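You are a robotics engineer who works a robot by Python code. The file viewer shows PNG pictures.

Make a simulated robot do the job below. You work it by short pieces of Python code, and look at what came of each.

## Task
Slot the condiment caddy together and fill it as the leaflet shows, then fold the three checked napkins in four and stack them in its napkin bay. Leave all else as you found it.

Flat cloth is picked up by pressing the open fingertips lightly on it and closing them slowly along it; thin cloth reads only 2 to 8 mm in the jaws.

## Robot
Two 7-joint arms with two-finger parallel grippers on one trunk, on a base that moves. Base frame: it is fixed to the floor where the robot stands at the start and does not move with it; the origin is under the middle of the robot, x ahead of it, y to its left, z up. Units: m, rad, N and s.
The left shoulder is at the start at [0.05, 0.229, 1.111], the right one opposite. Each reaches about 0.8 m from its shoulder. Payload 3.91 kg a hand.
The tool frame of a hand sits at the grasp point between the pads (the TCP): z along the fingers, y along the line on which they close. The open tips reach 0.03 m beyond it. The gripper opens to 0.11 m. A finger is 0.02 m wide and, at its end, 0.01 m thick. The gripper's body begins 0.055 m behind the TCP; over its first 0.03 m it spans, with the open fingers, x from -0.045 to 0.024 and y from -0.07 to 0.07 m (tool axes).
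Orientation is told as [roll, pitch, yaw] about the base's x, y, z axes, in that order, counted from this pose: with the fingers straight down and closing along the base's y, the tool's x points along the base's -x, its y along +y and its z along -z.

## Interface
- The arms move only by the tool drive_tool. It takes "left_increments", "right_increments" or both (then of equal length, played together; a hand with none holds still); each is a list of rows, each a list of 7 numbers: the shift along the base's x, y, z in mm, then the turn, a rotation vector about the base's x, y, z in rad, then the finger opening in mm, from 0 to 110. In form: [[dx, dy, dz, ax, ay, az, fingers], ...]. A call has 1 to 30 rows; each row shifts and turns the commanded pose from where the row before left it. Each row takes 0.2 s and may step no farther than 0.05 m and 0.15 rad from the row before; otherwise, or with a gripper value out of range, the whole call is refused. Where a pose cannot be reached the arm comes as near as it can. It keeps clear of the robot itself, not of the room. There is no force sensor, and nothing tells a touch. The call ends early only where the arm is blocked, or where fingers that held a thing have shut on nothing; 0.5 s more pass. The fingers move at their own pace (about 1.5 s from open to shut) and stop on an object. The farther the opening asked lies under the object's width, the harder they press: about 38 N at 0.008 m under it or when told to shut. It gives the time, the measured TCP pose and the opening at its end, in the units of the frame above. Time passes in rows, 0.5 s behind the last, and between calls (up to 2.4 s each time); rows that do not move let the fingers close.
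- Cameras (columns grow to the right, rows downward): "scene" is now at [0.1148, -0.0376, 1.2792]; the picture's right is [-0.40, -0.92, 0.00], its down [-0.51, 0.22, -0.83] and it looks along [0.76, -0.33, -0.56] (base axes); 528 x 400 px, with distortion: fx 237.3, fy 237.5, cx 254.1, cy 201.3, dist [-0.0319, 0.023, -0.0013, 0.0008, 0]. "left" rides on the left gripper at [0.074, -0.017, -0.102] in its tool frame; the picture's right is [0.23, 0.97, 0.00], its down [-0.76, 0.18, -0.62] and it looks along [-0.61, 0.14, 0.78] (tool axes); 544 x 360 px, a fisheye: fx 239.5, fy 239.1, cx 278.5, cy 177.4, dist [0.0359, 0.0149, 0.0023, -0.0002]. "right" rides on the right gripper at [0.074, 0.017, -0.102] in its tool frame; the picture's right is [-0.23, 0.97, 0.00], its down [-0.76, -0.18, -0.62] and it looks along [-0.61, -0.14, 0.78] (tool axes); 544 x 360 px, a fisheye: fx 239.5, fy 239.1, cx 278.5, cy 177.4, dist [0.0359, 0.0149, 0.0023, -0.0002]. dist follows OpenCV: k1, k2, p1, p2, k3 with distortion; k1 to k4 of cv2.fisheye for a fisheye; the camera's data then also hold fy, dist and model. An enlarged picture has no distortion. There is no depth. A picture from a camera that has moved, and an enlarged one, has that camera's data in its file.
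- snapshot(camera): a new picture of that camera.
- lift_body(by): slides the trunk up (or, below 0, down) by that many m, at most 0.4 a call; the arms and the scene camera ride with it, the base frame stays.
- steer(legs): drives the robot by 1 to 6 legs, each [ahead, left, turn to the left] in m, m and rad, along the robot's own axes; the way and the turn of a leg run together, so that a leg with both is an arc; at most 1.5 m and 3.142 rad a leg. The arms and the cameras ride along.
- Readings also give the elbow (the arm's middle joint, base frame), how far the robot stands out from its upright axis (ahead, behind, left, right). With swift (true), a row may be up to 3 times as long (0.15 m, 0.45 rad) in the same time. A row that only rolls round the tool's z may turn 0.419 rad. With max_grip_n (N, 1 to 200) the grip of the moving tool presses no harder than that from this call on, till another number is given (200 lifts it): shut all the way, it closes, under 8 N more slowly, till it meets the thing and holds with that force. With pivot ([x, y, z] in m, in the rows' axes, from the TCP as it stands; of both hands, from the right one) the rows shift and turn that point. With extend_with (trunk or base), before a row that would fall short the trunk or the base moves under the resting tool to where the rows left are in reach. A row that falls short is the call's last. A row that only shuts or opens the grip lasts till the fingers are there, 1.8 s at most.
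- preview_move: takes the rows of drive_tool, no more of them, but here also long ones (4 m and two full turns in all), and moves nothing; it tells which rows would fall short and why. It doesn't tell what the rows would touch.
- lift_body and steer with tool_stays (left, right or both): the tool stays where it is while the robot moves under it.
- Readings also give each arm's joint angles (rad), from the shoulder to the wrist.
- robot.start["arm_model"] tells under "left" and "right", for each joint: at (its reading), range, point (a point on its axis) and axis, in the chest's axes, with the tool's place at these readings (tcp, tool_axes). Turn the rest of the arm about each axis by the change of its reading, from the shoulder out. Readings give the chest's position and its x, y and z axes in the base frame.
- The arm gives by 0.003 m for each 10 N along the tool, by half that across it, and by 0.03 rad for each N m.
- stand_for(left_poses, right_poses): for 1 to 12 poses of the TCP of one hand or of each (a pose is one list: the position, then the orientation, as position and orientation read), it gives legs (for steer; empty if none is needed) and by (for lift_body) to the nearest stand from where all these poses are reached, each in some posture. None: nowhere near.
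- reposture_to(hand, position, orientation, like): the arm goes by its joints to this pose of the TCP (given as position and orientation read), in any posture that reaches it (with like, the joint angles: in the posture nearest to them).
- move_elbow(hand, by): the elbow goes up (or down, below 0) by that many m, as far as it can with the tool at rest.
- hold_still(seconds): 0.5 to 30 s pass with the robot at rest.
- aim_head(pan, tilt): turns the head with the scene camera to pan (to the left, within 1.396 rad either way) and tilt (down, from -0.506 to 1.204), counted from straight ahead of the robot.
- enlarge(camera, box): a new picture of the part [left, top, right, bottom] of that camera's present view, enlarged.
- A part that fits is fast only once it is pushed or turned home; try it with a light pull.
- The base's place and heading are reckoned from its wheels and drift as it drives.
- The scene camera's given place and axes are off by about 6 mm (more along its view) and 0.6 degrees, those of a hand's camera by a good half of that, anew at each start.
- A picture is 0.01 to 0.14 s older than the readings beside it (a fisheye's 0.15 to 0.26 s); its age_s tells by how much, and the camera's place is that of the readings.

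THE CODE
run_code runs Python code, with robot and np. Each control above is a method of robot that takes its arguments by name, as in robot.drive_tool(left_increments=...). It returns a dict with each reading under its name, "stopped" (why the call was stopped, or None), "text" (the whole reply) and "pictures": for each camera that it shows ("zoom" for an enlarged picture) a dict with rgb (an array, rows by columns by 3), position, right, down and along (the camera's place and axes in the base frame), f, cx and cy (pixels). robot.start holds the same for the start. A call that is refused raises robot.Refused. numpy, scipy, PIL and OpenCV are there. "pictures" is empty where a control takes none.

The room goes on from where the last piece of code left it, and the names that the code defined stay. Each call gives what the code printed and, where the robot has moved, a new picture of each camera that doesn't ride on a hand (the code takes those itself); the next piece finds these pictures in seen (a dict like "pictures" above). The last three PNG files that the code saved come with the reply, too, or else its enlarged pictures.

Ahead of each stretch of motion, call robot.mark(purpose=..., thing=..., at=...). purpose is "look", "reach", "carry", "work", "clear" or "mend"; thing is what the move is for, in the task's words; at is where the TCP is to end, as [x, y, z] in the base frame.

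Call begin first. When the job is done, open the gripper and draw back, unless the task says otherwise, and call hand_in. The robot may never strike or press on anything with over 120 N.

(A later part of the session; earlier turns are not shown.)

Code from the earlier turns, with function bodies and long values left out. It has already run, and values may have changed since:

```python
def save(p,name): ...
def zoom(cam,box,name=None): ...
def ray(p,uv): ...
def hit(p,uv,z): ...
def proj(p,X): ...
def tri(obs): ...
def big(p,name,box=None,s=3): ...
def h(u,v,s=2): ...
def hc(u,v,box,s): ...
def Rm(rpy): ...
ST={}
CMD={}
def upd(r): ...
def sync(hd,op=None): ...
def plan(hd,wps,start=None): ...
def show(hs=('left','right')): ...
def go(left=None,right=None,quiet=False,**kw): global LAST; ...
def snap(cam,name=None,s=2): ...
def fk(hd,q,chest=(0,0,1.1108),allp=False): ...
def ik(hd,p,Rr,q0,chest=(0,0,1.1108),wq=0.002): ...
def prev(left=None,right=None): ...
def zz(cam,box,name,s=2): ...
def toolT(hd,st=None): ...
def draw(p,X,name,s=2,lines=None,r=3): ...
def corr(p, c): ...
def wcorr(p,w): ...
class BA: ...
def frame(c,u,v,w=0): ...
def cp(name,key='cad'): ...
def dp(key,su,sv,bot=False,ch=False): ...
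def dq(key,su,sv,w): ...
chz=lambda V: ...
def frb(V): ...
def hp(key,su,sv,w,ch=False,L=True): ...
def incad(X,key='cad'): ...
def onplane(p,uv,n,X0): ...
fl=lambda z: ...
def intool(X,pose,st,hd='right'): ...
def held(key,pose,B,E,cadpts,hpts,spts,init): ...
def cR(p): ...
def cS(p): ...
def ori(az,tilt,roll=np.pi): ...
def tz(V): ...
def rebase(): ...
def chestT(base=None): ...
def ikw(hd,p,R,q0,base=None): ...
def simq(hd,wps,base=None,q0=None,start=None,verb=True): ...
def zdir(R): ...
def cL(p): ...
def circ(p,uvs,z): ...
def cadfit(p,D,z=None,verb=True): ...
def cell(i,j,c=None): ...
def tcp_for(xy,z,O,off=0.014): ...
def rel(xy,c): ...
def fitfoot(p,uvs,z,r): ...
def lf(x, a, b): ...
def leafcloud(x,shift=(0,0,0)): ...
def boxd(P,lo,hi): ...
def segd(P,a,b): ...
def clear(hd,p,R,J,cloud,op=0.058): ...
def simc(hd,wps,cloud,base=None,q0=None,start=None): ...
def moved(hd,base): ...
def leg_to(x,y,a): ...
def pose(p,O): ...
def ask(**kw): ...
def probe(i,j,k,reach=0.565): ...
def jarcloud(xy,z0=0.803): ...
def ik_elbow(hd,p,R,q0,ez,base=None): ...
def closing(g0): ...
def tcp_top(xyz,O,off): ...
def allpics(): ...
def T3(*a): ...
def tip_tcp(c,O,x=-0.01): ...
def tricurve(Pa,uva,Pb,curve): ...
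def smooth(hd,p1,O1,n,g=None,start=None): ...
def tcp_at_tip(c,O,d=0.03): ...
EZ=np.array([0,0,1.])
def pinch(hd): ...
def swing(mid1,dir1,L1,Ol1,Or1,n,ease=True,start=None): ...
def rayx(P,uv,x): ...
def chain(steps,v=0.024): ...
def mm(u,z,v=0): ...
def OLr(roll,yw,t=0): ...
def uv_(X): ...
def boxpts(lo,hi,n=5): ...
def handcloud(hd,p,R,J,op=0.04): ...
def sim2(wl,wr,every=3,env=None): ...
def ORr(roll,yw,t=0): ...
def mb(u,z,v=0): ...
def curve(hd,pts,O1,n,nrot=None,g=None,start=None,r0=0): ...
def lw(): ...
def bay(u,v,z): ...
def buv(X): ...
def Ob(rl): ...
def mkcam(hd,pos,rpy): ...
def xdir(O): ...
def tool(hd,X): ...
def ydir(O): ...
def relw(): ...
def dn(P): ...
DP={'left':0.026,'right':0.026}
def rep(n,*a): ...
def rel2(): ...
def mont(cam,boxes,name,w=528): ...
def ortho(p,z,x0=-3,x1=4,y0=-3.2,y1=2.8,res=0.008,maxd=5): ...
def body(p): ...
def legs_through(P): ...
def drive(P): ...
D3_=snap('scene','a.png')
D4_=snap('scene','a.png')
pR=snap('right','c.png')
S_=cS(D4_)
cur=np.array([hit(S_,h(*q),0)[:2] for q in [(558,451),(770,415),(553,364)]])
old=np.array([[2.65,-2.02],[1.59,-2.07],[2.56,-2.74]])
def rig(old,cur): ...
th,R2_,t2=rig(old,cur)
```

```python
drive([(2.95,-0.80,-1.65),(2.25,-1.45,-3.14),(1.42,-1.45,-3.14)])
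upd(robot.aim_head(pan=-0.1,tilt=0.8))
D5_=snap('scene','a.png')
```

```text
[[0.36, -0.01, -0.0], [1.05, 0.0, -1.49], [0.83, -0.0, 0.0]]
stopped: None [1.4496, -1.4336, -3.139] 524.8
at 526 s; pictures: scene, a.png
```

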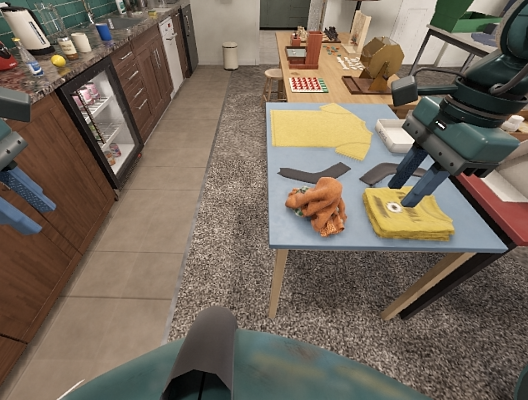

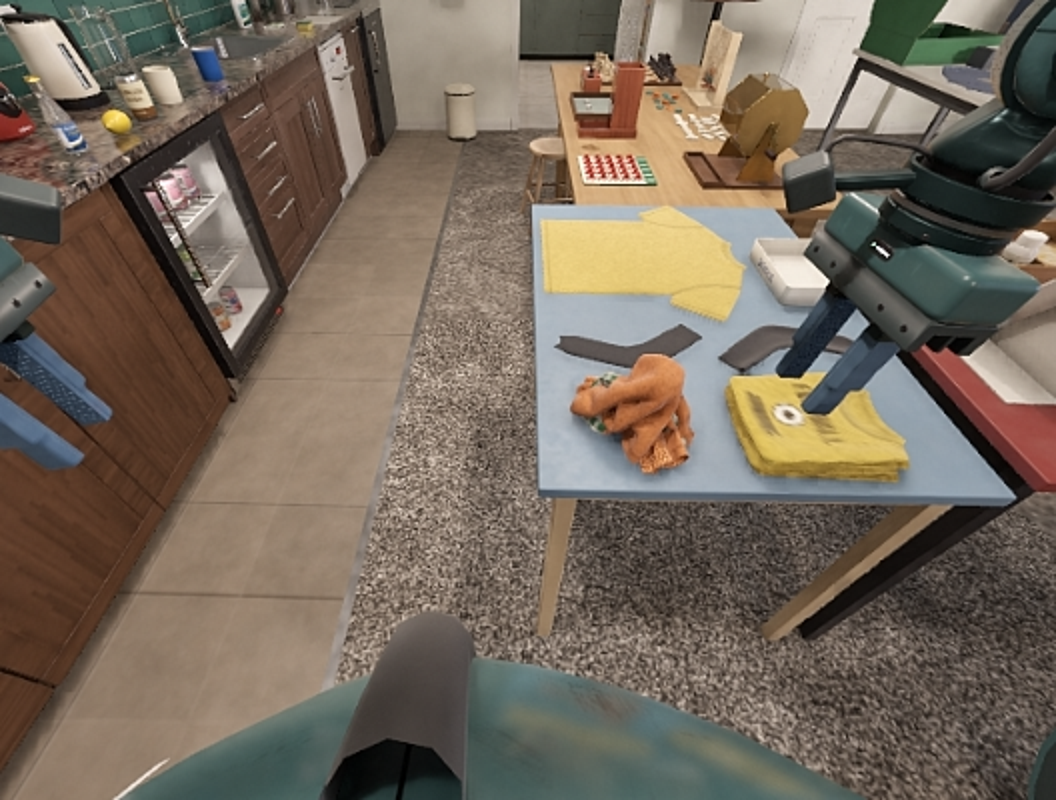

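```python
G1=zz('scene',[272,168,362,242],'a.png')
S_=cS(D5_); print([hit(S_,h(*q),0.74).round(3).tolist() for q in [(538,490),(1015,497),(533,205),(777,208)]],hit(S_,h(543,635),0).round(2),hit(S_,h(768,638),0).round(2),hit(S_,h(345,620),0).round(2),hit(S_,h(235,400),0).round(2))
G0=zz('scene',[410,0,528,90],'b.png'); show()
```

```text
[[0.925, -1.334, 0.74], [1.012, -0.603, 0.74], [-0.097, -1.204, 0.74], [-0.01, -0.461, 0.74]] [ 0.91 -1.28  0.  ] [ 0.98 -0.67  0.  ] [ 0.82 -1.83  0.  ] [-0.1  -2.39  0.  ]
left [ 1.0905 -1.7054  1.1392] [ 0.001  0.145 -1.571] open 0.0296 q [2.332, 1.203, -2.089, 2.124, -1.154, 1.501, -0.714] elb [1.2997, -1.9471, 1.309]
right [ 1.0893 -1.1627  1.1394] [0.003 0.15  1.567] open 0.0298 q [2.276, 1.223, -2.021, 2.122, -1.169, 1.524, -0.709] elb [1.3002, -0.921, 1.2998]
t 525.9 base [1.4492, -1.4336, -3.139] chest [1.4495, -1.4352, 1.2278]
at 526 s; pictures: a.png, b.png
```

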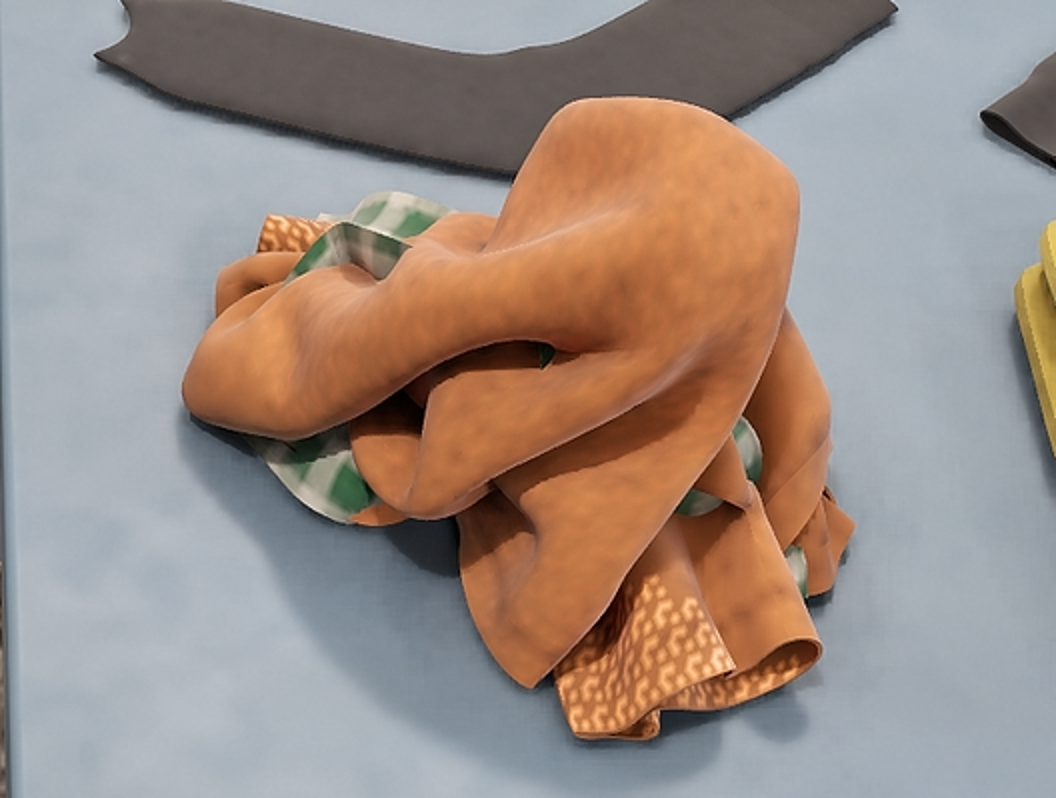

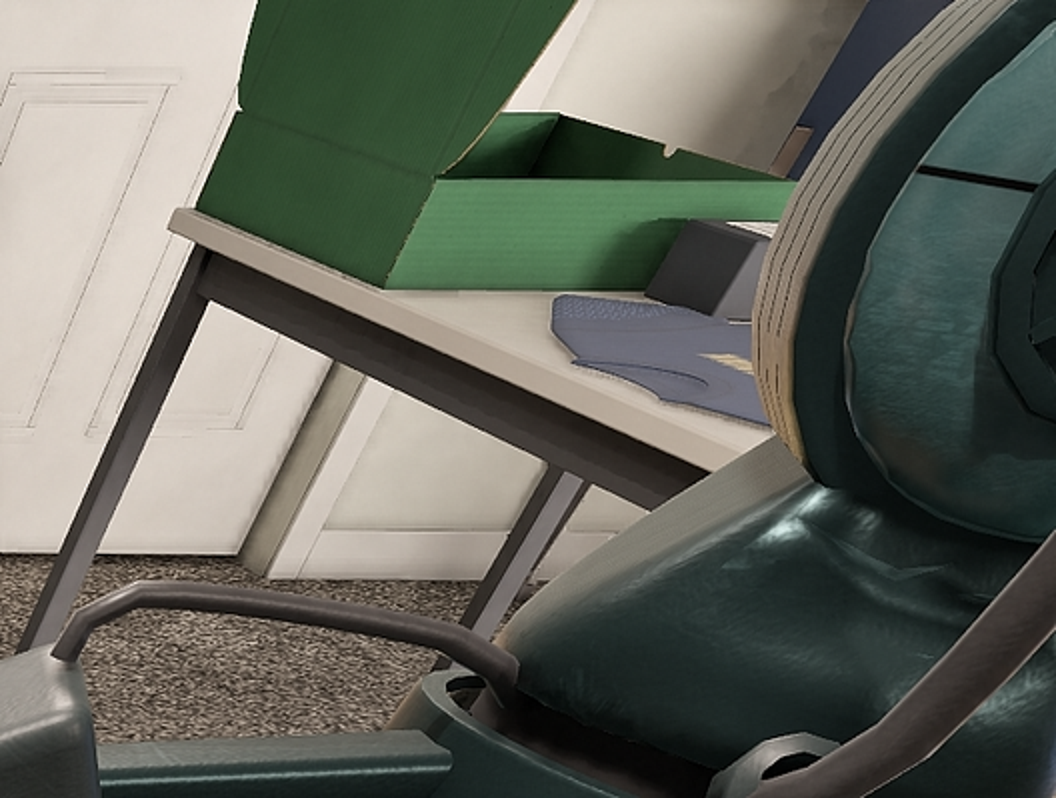

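```python
robot.mark(purpose='reach',thing='green checked napkin',at=[0.657,-1.163,0.78])
drive([(1.02,-1.69,-3.139-0.36)])
upd(robot.aim_head(pan=-0.45,tilt=0.85))
D6_=snap('scene','a.png'); pR=snap('right','b.png'); show()
```

```text
[[0.38, 0.33, -0.36]]
stopped: None [1.0312, -1.687, 2.801] 529.7
left [ 0.6027 -1.8225  1.1391] [ 0.002  0.145 -1.911] open 0.0296 q [2.332, 1.203, -2.089, 2.124, -1.154, 1.501, -0.714] elb [0.7199, -2.1201, 1.309]
right [ 0.783  -1.3104  1.1394] [0.003 0.15  1.227] open 0.0298 q [2.276, 1.223, -2.021, 2.122, -1.169, 1.524, -0.709] elb [1.062, -1.1531, 1.3001]
t 531.0 base [1.031, -1.6871, 2.801] chest [1.0314, -1.6876, 1.2282]
at 531 s; pictures: scene, a.png, b.png
```

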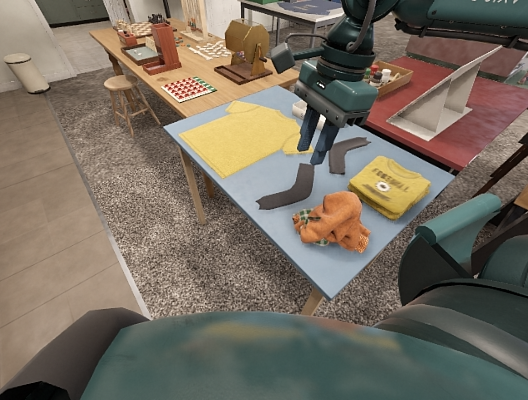

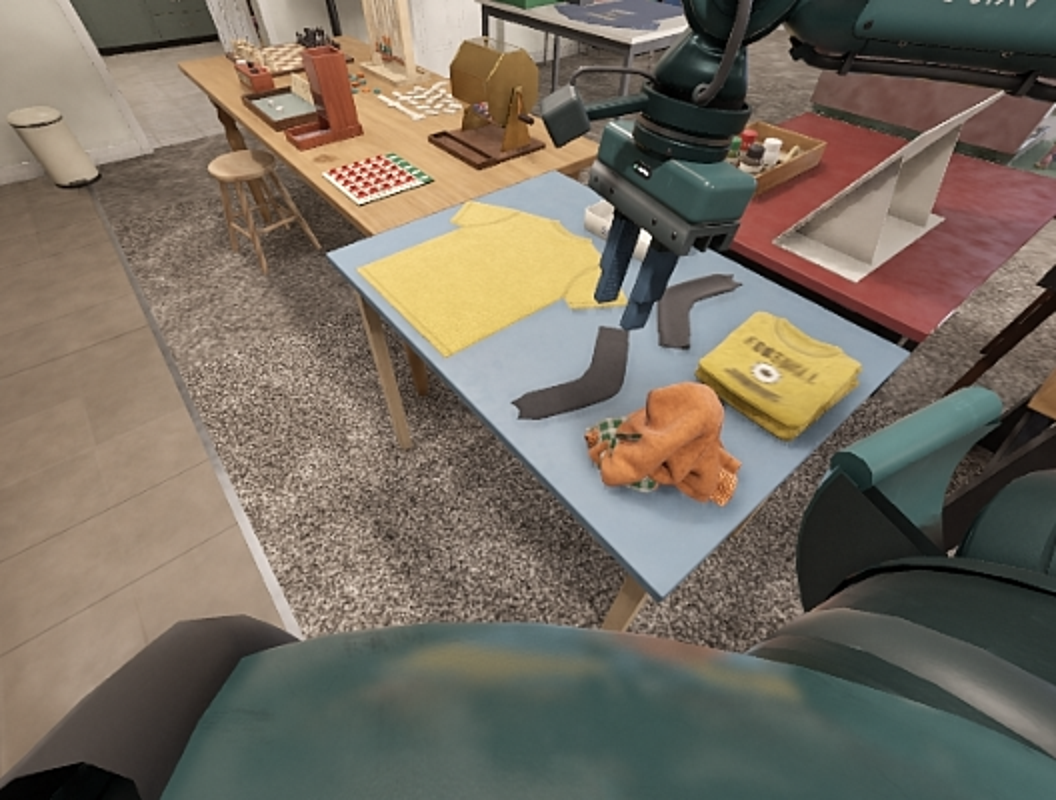

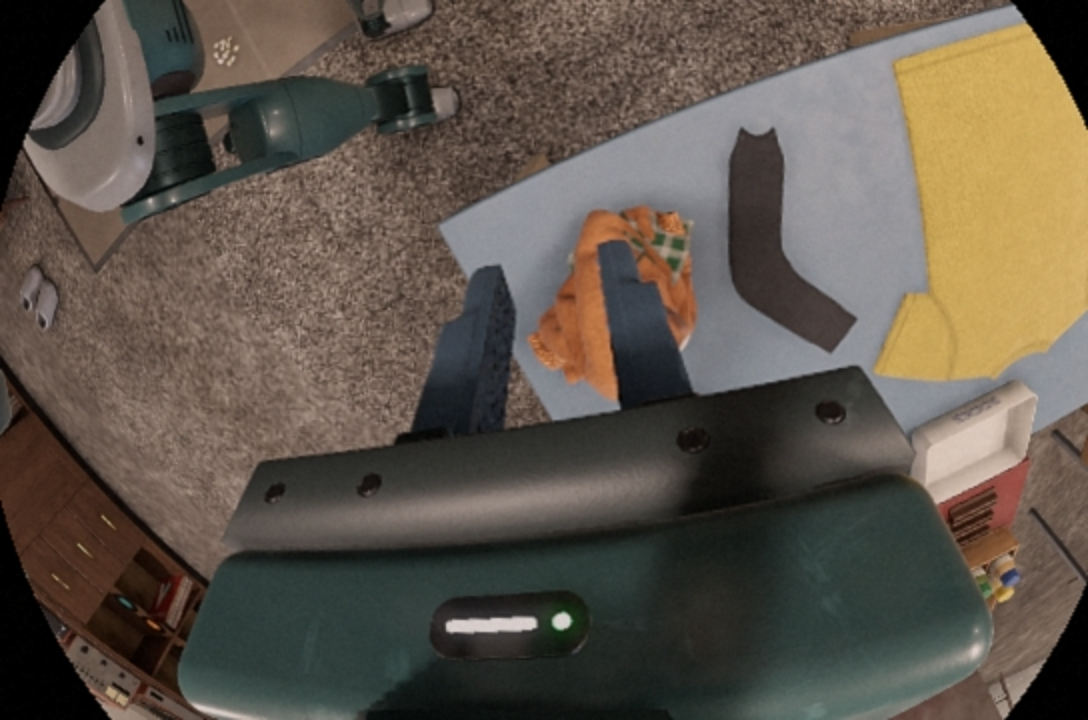

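```python
G2=zz('scene',[285,195,345,255],'a.png'); G3=zz('right',[295,92,360,157],'b.png')
```

```text
at 531 s; pictures: a.png, b.png
```

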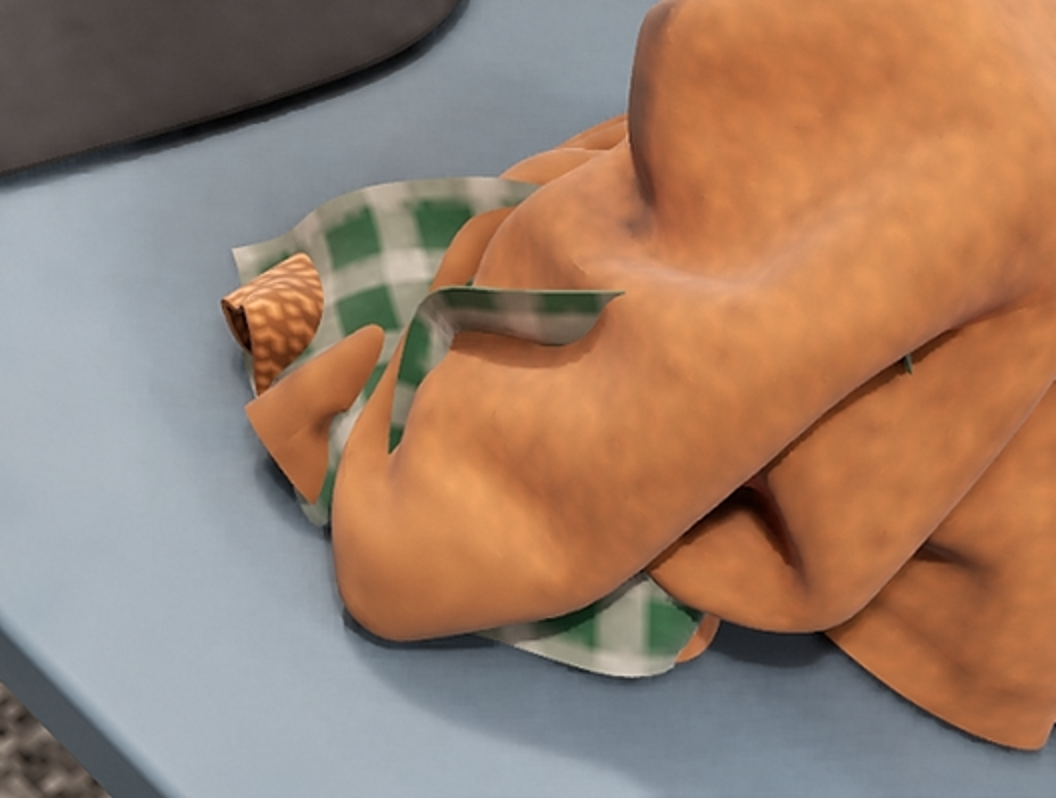

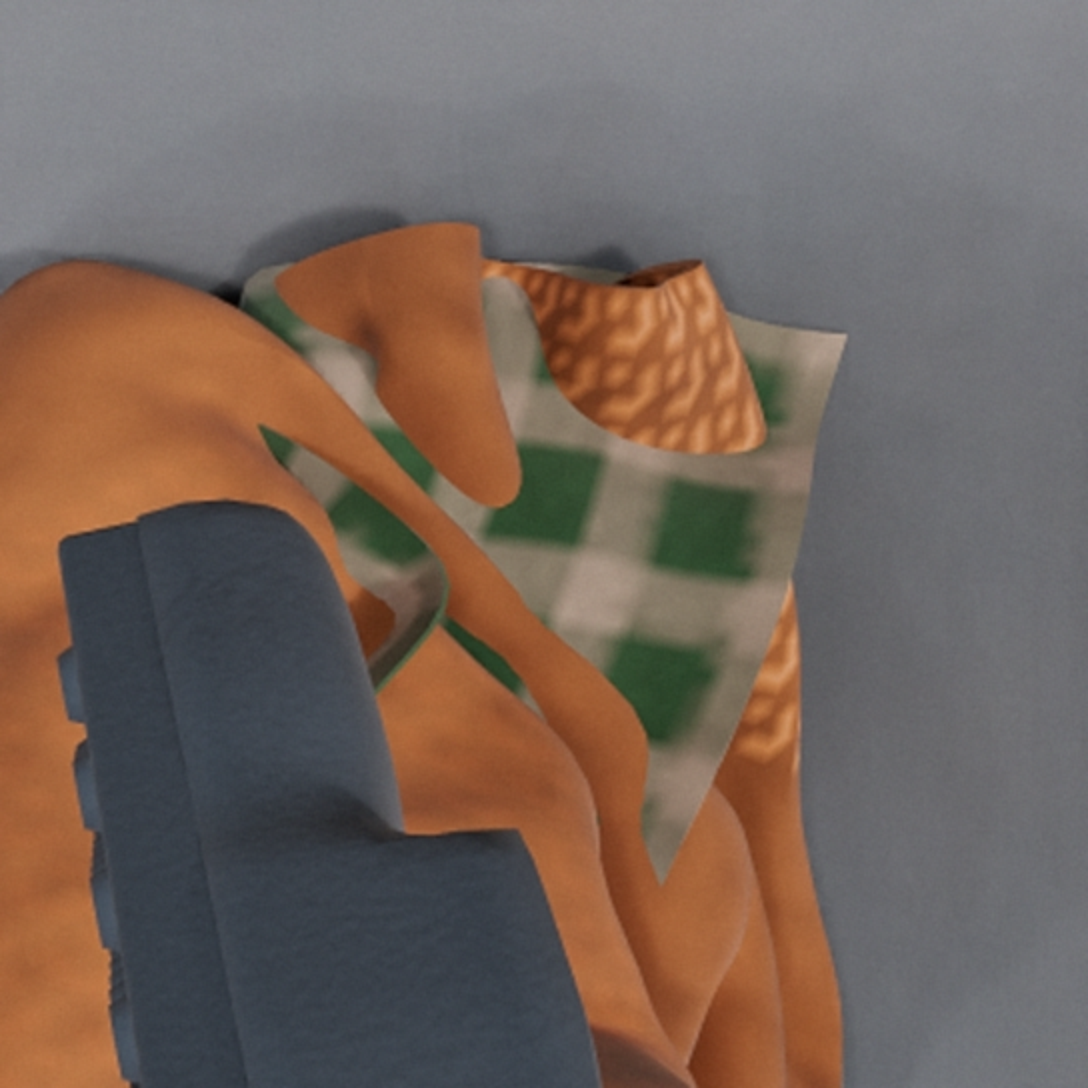

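```python
S_,R_=cS(G2),cR(G3)
pts={}
for n,s,r in [('corner',(232,249),(846,335)),('sq21',(353,236),(707,528)),('sq31',(440,220),(660,690)),('sq22',(366,312),(545,495)),('edge end',(540,185),(663,884)),('cuff a',(222,300),(699,261)),('cuff b',(303,253),(765,440)),('flap',(247,406),(478,226)),('low',(318,528),(250,275)),('arch',(440,289),(445,590)),('notch',(390,455),(260,425))]:
    X,e=T3((S_,s),(R_,r)); pts[n]=X; print(n,X,e)
print('table corner',T3((cS(D6_),(661,595)),(cR(pR),(440,224))))
print('sock',T3((cS(D6_),(512,402)),(cR(pR),(774,127))),T3((cS(D6_),(600,327)),(cR(pR),(857,320))))
print(np.linalg.norm(pts['sq21']-pts['sq31']),np.linalg.norm(pts['sq21']-pts['sq22']))
```

```text
corner [ 0.7016 -1.1827  0.7473] [0.0003, 0.0003]
sq21 [ 0.7299 -1.178   0.7736] [0.0001, 0.0001]
sq31 [ 0.7445 -1.1641  0.7803] [0.0005, 0.0005]
sq22 [ 0.7459 -1.1933  0.7731] [0.0003, 0.0003]
edge end [ 0.7558 -1.1398  0.7822] [0.0008, 0.0008]
cuff a [ 0.7152 -1.2066  0.7615] [0.0001, 0.0001]
cuff b [ 0.7178 -1.1781  0.756 ] [0.0004, 0.0004]
flap [ 0.7377 -1.2251  0.7589] [0.0, 0.0]
low [ 0.7665 -1.2322  0.7461] [0.0001, 0.0001]
arch [ 0.7628 -1.198   0.8017] [0.001, 0.001]
notch [ 0.7735 -1.2208  0.7714] [0.0002, 0.0002]
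table corner (array([ 0.9396, -1.3274,  0.7473]), [0.0003, 0.0003])
sock (array([ 0.5824, -1.237 ,  0.7607]), [0.0011, 0.0011]) (array([ 0.5613, -0.9623,  0.7472]), [0.0004, 0.0004])
0.021166667944706497 0.02213245745960159
at 531 s; pictures: none, as the robot has not moved
```

```python
Cg=pts['corner'].copy(); azd=0.0; dg=np.array([np.cos(azd),np.sin(azd),0])
Ogr=ori(np.pi+azd,-0.1); tp=Cg+dg*0.030; tp[2]=0.746; Pgr=tcp_at_tip(tp,Ogr); print(Pgr)
WR=curve('right',[(0.735,-1.25,1.02),(0.715,-1.19,0.92),Pgr+EZ*0.075],Ogr,13,11,38)
heap=np.array([[x,y,z] for x in np.linspace(0.80,0.93,5) for y in np.linspace(-1.22,-1.05,6) for z in (0.8,0.89)])
simc('right',WR[3::3]+[dict(p=Pgr)],heap)
print(robot.preview_move(right_increments=plan('right',WR+[dict(p=Pgr)])[0])['text'])
robot.mark(purpose='reach',thing='green checked napkin',at=[float(x) for x in Pgr])
go(right=WR)
G4=zz('right',[190,40,370,220],'a.png'); G5=zz('scene',[275,175,355,255],'b.png')
```

```text
[ 0.7286 -1.1827  0.7759]
[ 0.75  -1.275  1.067] [ 2.13  1.14 -2.14  2.   -1.34  1.38 -0.35] 0.0 elb [ 1.03 -1.15  1.3 ] wr [ 0.75 -1.26  1.26] 0.16 fing
[ 0.726 -1.227  0.987] [ 1.95  1.05 -2.23  1.78 -1.41  1.23 -0.15] 0.0 elb [ 1.   -1.16  1.28] wr [ 0.72 -1.22  1.18] 0.09 fing
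[ 0.715 -1.188  0.909] [ 1.75  0.94 -2.27  1.53 -1.4   1.11  0.05] 0.0 elb [ 0.96 -1.16  1.25] wr [ 0.7  -1.19  1.1 ] 0.068 fing
[ 0.729 -1.183  0.851] [ 1.62  0.9  -2.29  1.45 -1.42  1.    0.14] 0.0 elb [ 0.95 -1.17  1.22] wr [ 0.71 -1.18  1.04] 0.034 box
[ 0.729 -1.183  0.776] [ 1.41  0.79 -2.28  1.26 -1.39  0.86  0.09] 0.0 elb [ 0.92 -1.18  1.18] wr [ 0.71 -1.18  0.96] 0.027 box
every row is in reach
right [ 0.7281 -1.1832  0.8507] [ 0.002 -0.098 -0.002] open 0.0378 q [1.545, 0.939, -2.166, 1.457, -1.494, 1.054, 0.157] elb [0.955, -1.1629, 1.2122]
t 534.0 base [1.031, -1.6871, 2.801] chest [1.0314, -1.6876, 1.2284]
at 534 s; pictures: scene, a.png, b.png
```

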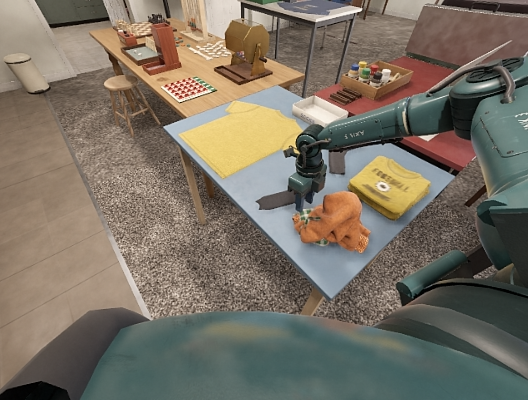

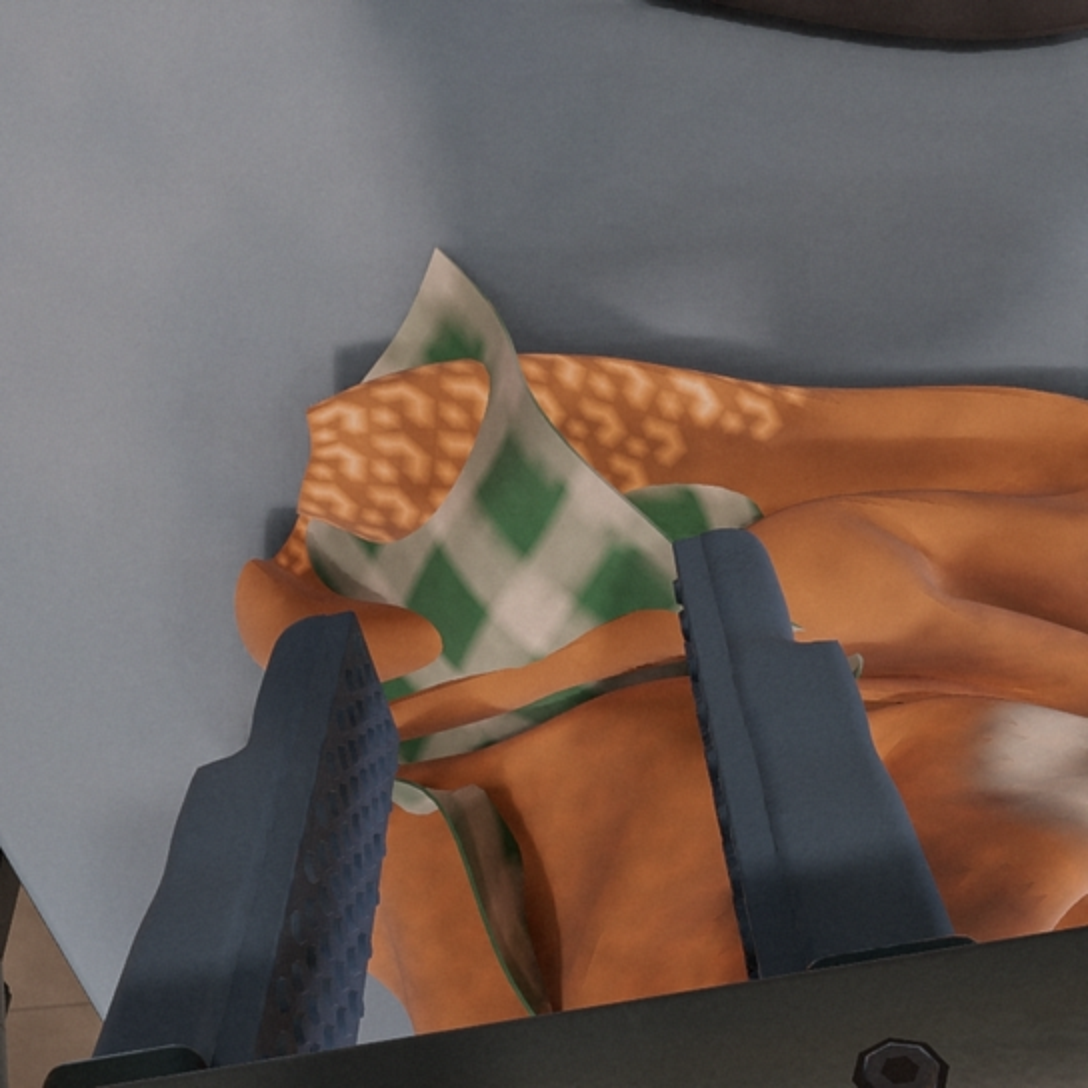

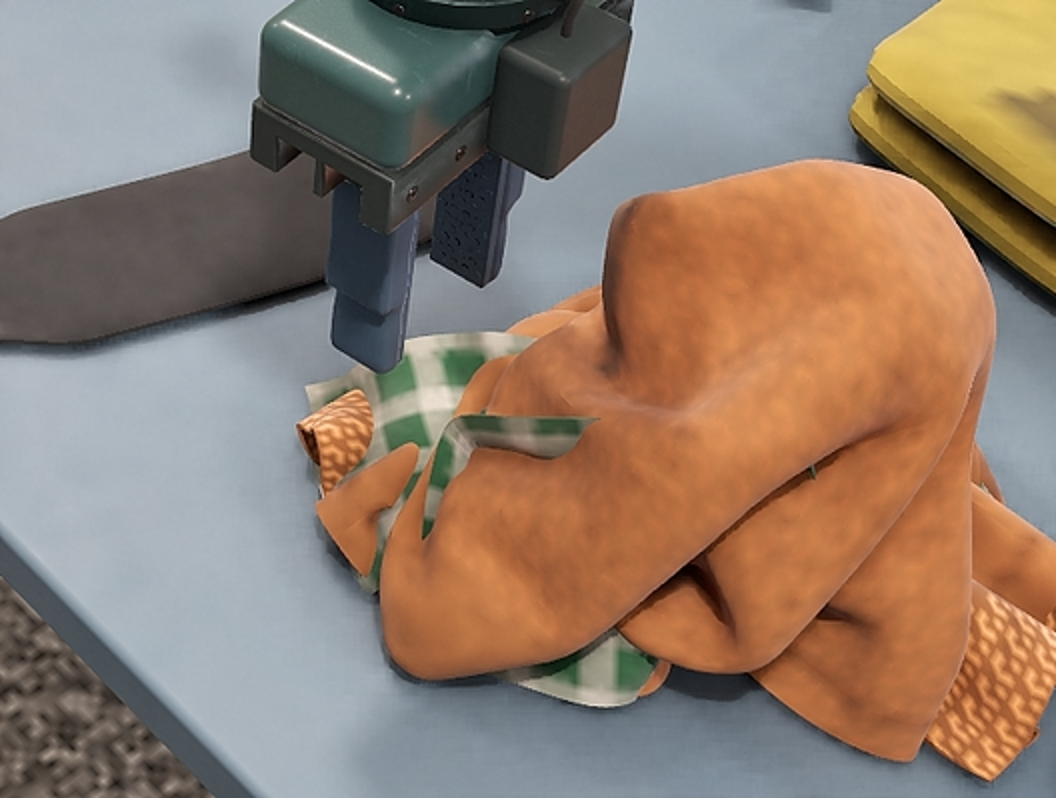

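```python
R4_=cR(G4)
for n,a,b,c in [('corner',(232,249),(846,335),(437,248)),('sq21',(353,236),(707,528),(518,495)),('sq22',(366,312),(545,495),(445,605))]:
    print(n,*T3((S_,a),(R_,b),(R4_,c)),*T3((R_,b),(R4_,c)))
e1c=[(846,335),(820,430),(805,500),(790,585),(730,750),(663,884)]
for q in [(495,310),(530,395),(580,455),(670,535)]: print('E1',tricurve(R4_,q,R_,e1c)[:2])
print('E2',hit(R4_,h(365,380),0.747))
def fp(tp,z,g=0.038): return np.array([[tp[0]+t*0.01,tp[1]+s*(g/2+k),z] for s in(-1,1) for t in (-1,1) for k in (0,0.01)])
draw(R4_,np.r_[fp(tp,0.747)],'a.png',r=6)
```

```text
corner [ 0.7033 -1.1876  0.7556] [0.0015, 0.0022, 0.0015] [ 0.7022 -1.1878  0.7604] [0.001, 0.001]
sq21 [ 0.7311 -1.1825  0.7805] [0.0014, 0.0019, 0.0014] [ 0.7296 -1.1828  0.7839] [0.001, 0.001]
sq22 [ 0.7468 -1.1979  0.7804] [0.0014, 0.0022, 0.0016] [ 0.7453 -1.1978  0.7838] [0.0012, 0.0012]
E1 (array([ 0.7094, -1.182 ,  0.7664]), [0.0, 0.0])
E1 (array([ 0.7166, -1.1788,  0.7801]), [0.0, 0.0])
E1 (array([ 0.7229, -1.1734,  0.788 ]), [0.0, 0.0])
E1 (array([ 0.7345, -1.1633,  0.7937]), [0.0001, 0.0001])
E2 [ 0.7227 -1.2073  0.747 ]
at 534 s; pictures: a.png
```

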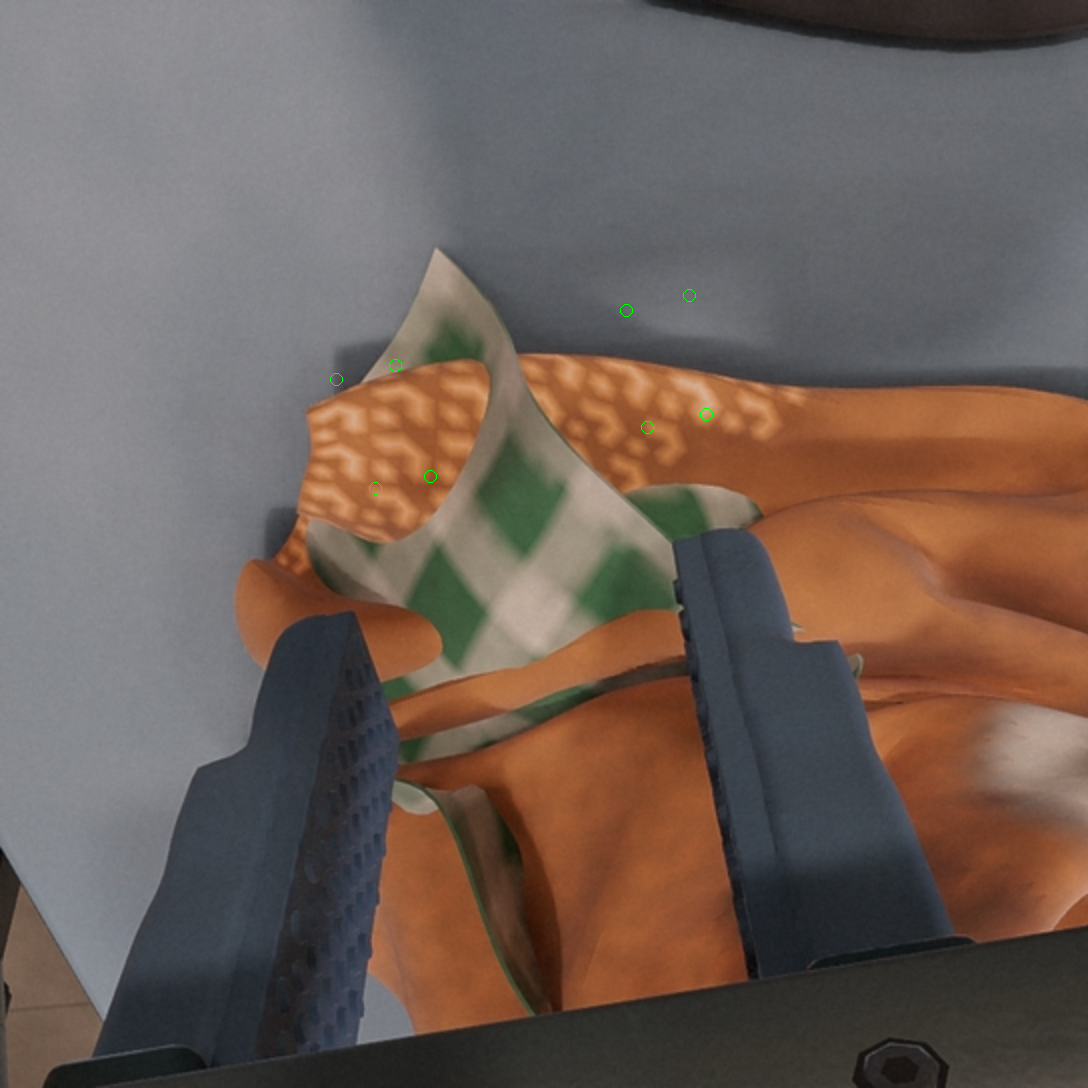

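```python
tp=np.array([0.728,-1.187,0.760]); Pgr=tcp_at_tip(tp,Ogr); print(Pgr)
go(right=[dict(p=Pgr+EZ*0.035,n=1),dict(p=Pgr+EZ*0.02,n=1),dict(p=Pgr+EZ*0.008,n=1),dict(p=Pgr,n=1)])
G4=zz('right',[190,40,370,220],'a.png'); G5=zz('scene',[275,175,355,255],'b.png')
```

```text
[ 0.725  -1.187   0.7899]
right [ 0.7242 -1.1872  0.7923] [ 0.002 -0.096  0.   ] open 0.0377 q [1.389, 0.843, -2.15, 1.309, -1.485, 0.946, 0.127] elb [0.9331, -1.1761, 1.1778]
t 535.0 base [1.031, -1.6871, 2.801] chest [1.0319, -1.6881, 1.2285]
at 535 s; pictures: scene, a.png, b.png
```

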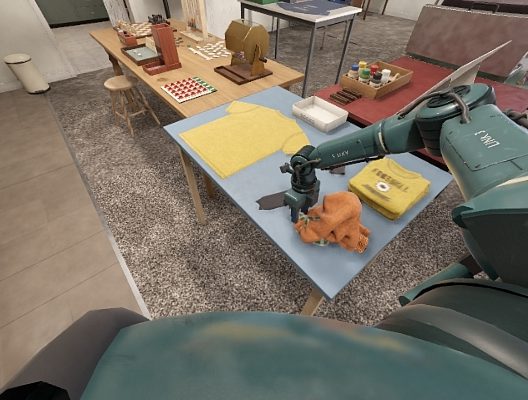

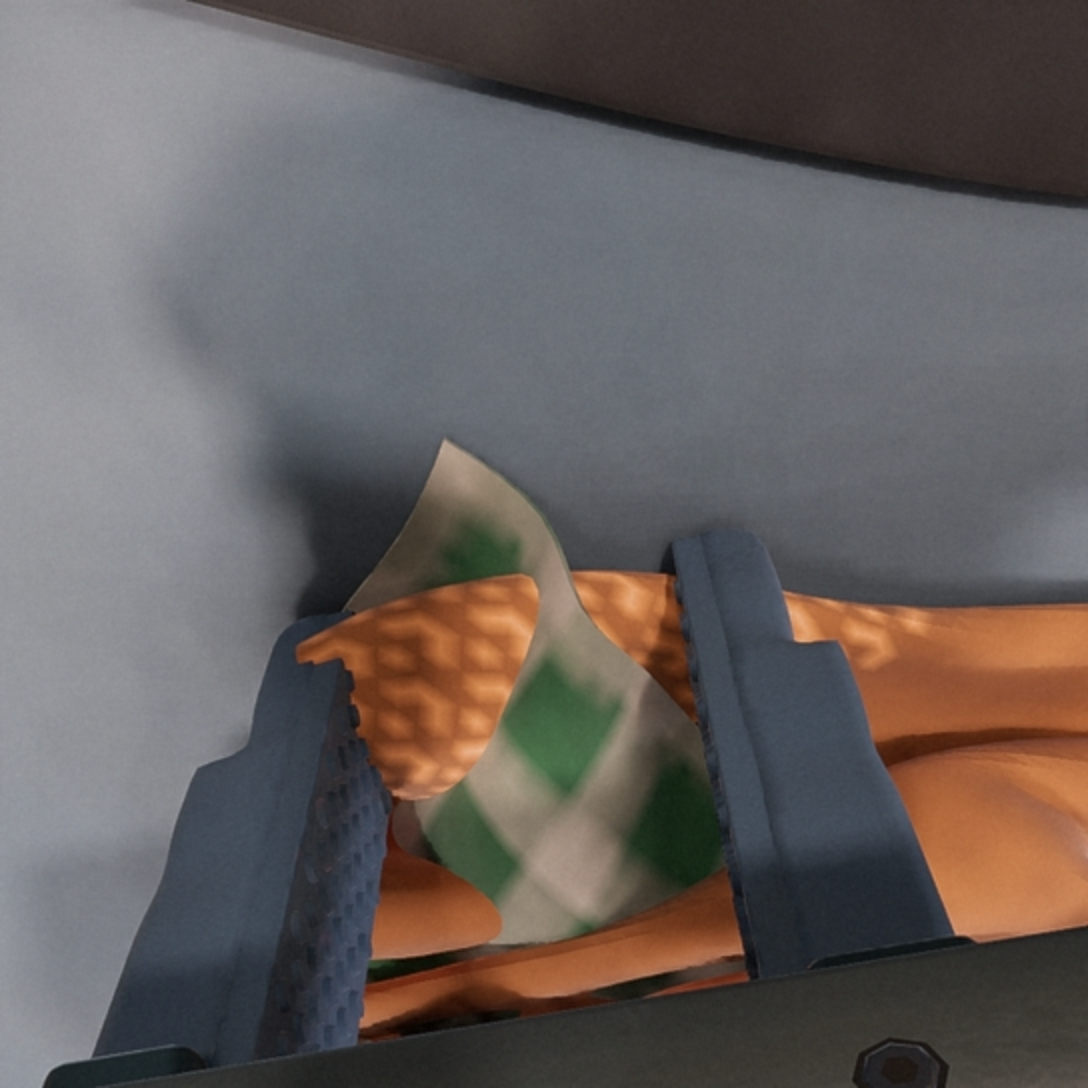

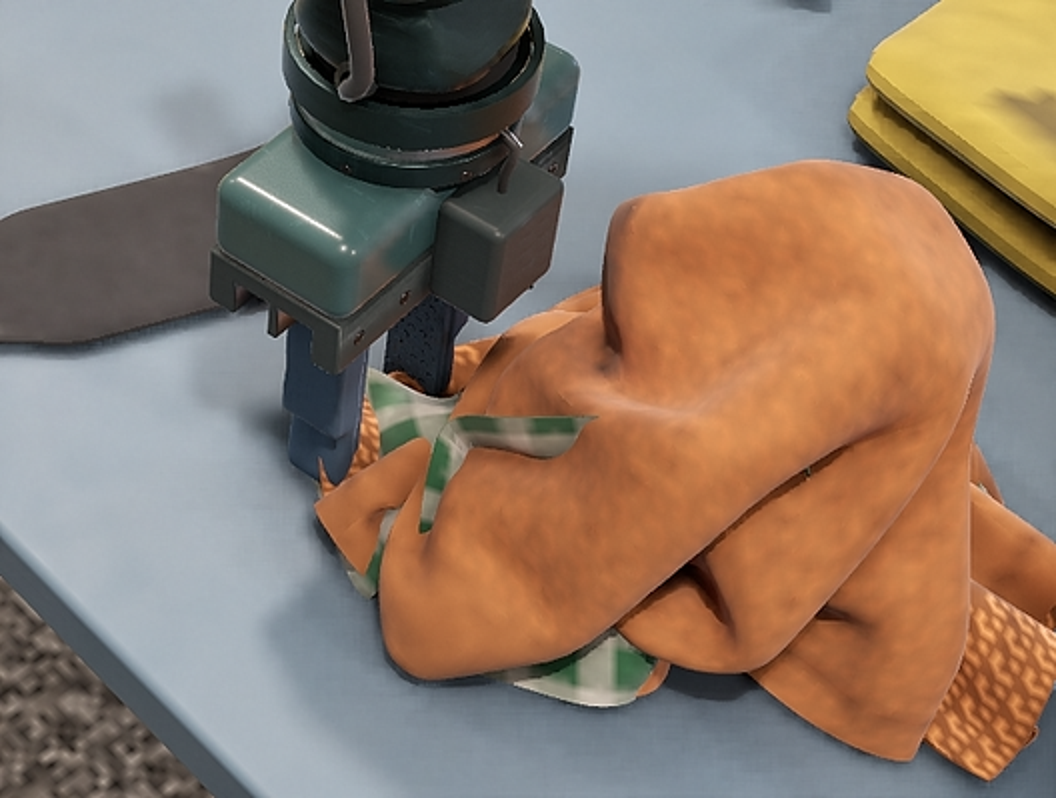

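```python
go(right=closing(38))
G4=zz('right',[205,60,345,200],'a.png')
```

```text
right [ 0.723  -1.1875  0.7925] [ 0.    -0.093  0.   ] open 0.0022 q [1.389, 0.843, -2.149, 1.307, -1.485, 0.944, 0.127] elb [0.9331, -1.1761, 1.1778]
t 537.6 base [1.031, -1.6871, 2.801] chest [1.0317, -1.6881, 1.2284]
at 538 s; pictures: scene, a.png
```

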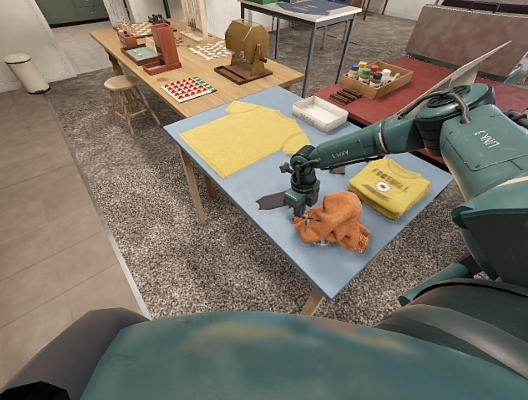

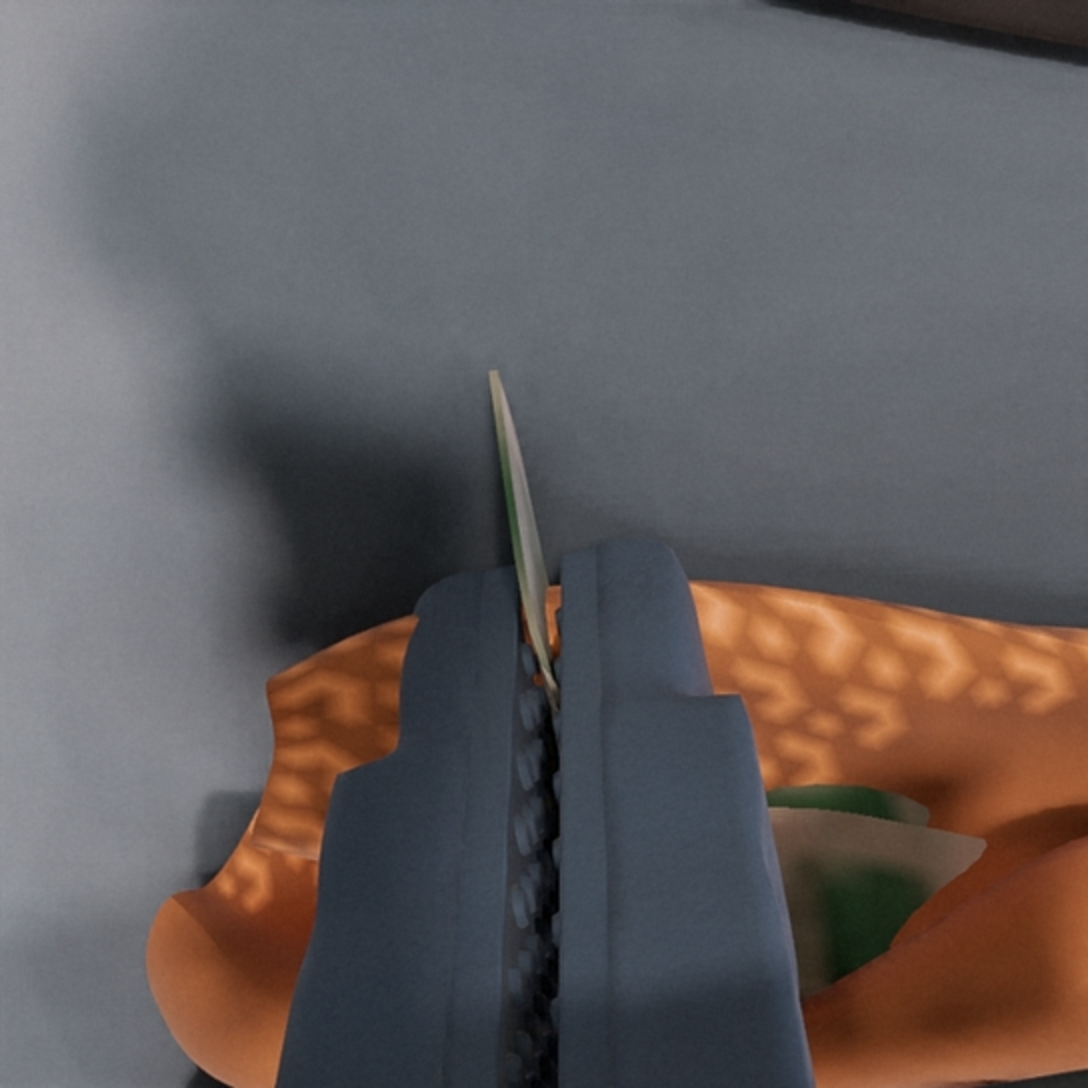

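```python
DP['right']=0.026
robot.mark(purpose='carry',thing='green checked napkin',at=[0.69,-1.21,0.98])
WR=[dict(d=EZ*0.008,n=1)]+curve('right',[(0.705,-1.19,0.85),(0.69,-1.21,0.98)],Ogr,9,start=[CMD['right'][0]+EZ*0.008,CMD['right'][1],0])
go(right=WR)
G5=zz('scene',[255,140,395,270],'b.png')
```

```text
right [ 0.6904 -1.2099  0.9804] [ 0.002 -0.098 -0.003] open 0.0022 q [1.805, 0.927, -2.093, 1.555, -1.396, 1.339, 0.225] elb [0.9538, -1.1651, 1.263]
t 540.0 base [1.031, -1.6871, 2.801] chest [1.0315, -1.6873, 1.2264]
at 540 s; pictures: scene, b.png
```

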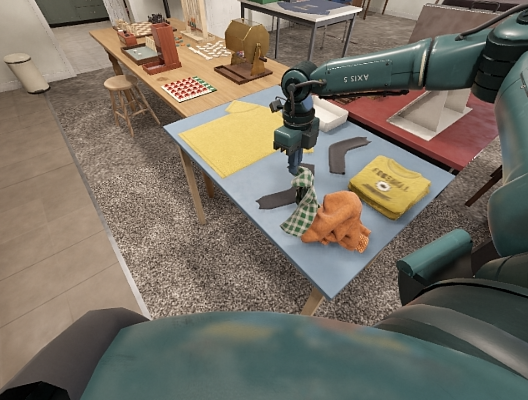

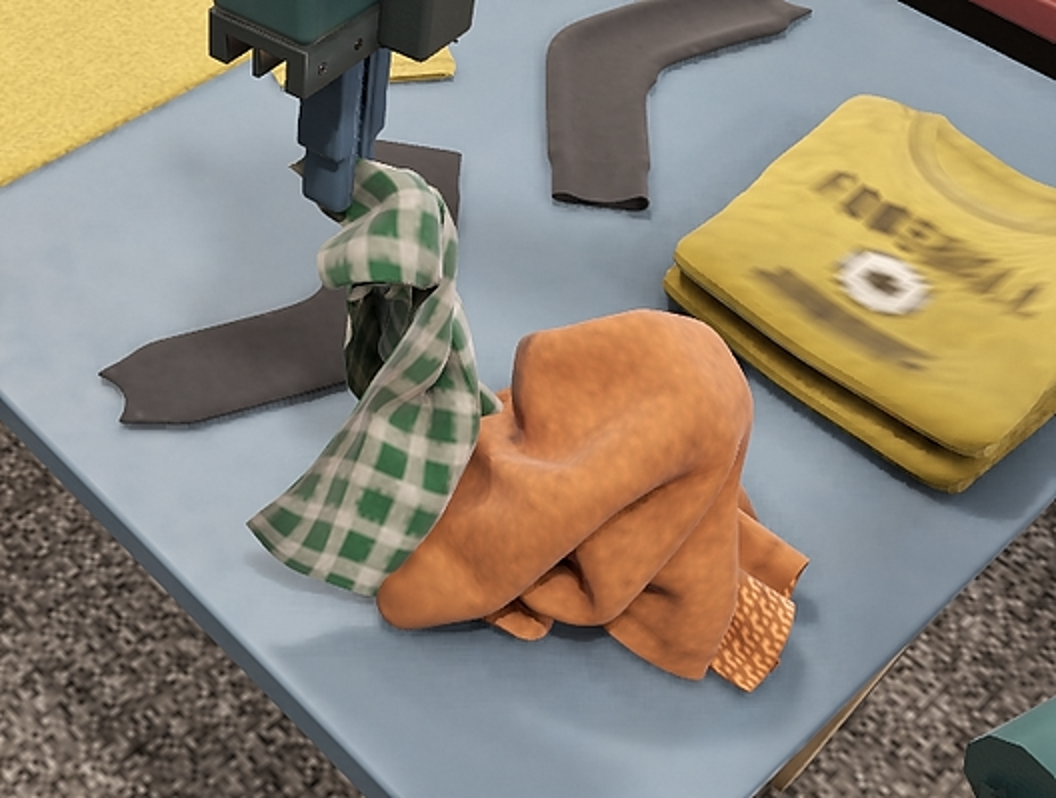

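```python
hd0=ST['robot x, y, heading'][2]
TRc=body([0.44,-0.22,1.275]); ORc=ori(np.pi/2+hd0,0.0); print(TRc)
WR=curve('right',[(0.69,-1.24,1.15),TRc],ORc,14)
simc('right',WR[4::3],heap); print(robot.preview_move(right_increments=plan('right',WR)[0])['text'])
robot.mark(purpose='carry',thing='green checked napkin',at=[float(x) for x in TRc])
go(right=WR)
G5=snap('scene','a.png')
```

```text
[ 0.6903 -1.333   1.275 ]
[ 0.69  -1.223  1.088] [ 1.99  0.95 -1.99  1.62 -1.33  1.55 -0.17] 0.0 elb [ 0.97 -1.17  1.3 ] wr [ 0.68 -1.23  1.28] 0.191 fing
[ 0.69  -1.247  1.169] [ 2.11  0.92 -1.91  1.62 -1.25  1.71 -0.38] 0.0 elb [ 0.97 -1.17  1.33] wr [ 0.68 -1.25  1.36] 0.265 fing
[ 0.69  -1.293  1.235] [ 2.19  0.83 -1.81  1.6  -1.15  1.81 -0.54] 0.0 elb [ 0.96 -1.19  1.35] wr [ 0.69 -1.29  1.43] 0.335 fing
[ 0.69  -1.333  1.275] [ 2.23  0.75 -1.73  1.58 -1.08  1.86 -0.7 ] 0.0 elb [ 0.95 -1.21  1.37] wr [ 0.69 -1.33  1.47] 0.358 upper
every row is in reach
right [ 0.6907 -1.334   1.275 ] [0.    0.005 1.232] open 0.0022 q [2.236, 0.754, -1.74, 1.59, -1.073, 1.847, -0.705] elb [0.9471, -1.2051, 1.373]
t 545.0 base [1.031, -1.6871, 2.801] chest [1.0313, -1.6876, 1.2281]
at 545 s; pictures: scene, a.png
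```

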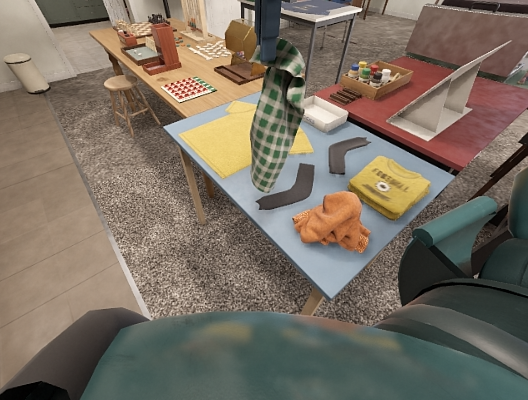

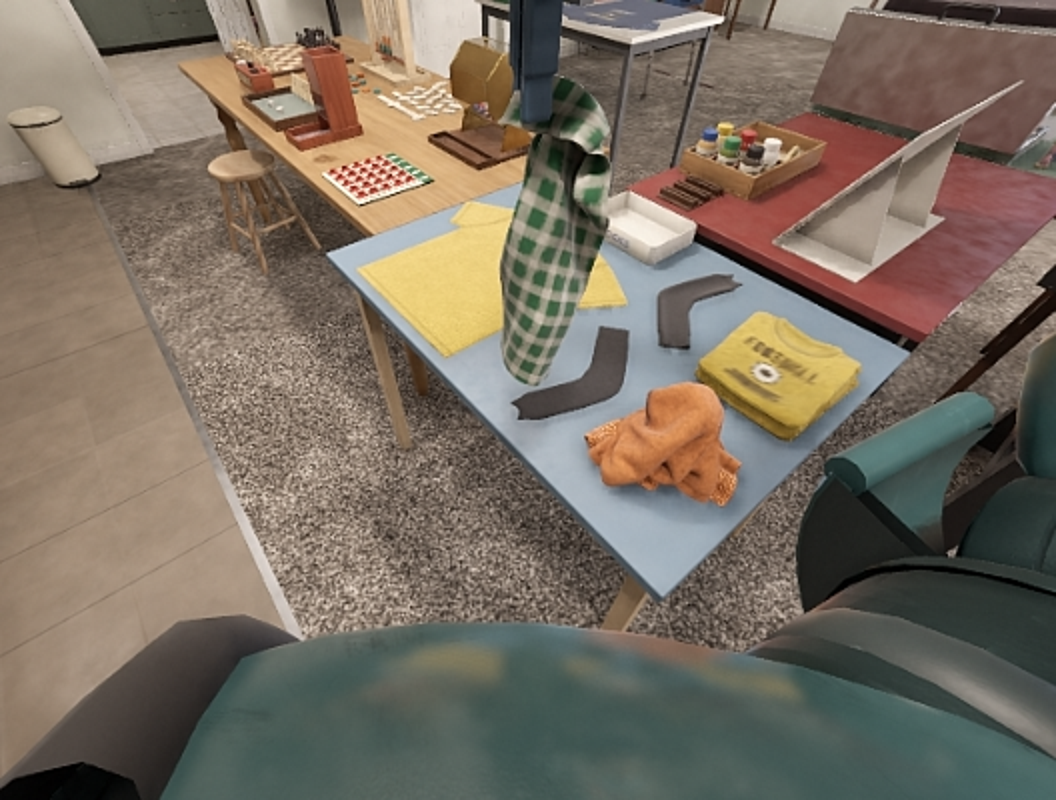

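```python
robot.mark(purpose='carry',thing='green checked napkin',at=[0.6,-0.04,1.275])
upd(robot.aim_head(pan=0.2,tilt=0.62))
drive([(1.5,-1.66,2.7),(2.2,-1.6,0.55)])
D7_=snap('scene','a.png'); pL=snap('left','b.png'); print(ST['right_opening'])
```

```text
[[-0.42, -0.2, -0.1], [0.03, -0.86, -2.15]]
stopped: None [2.2011, -1.6262, 0.494] 556.8
0.0022
at 557 s; pictures: scene, a.png, b.png
```

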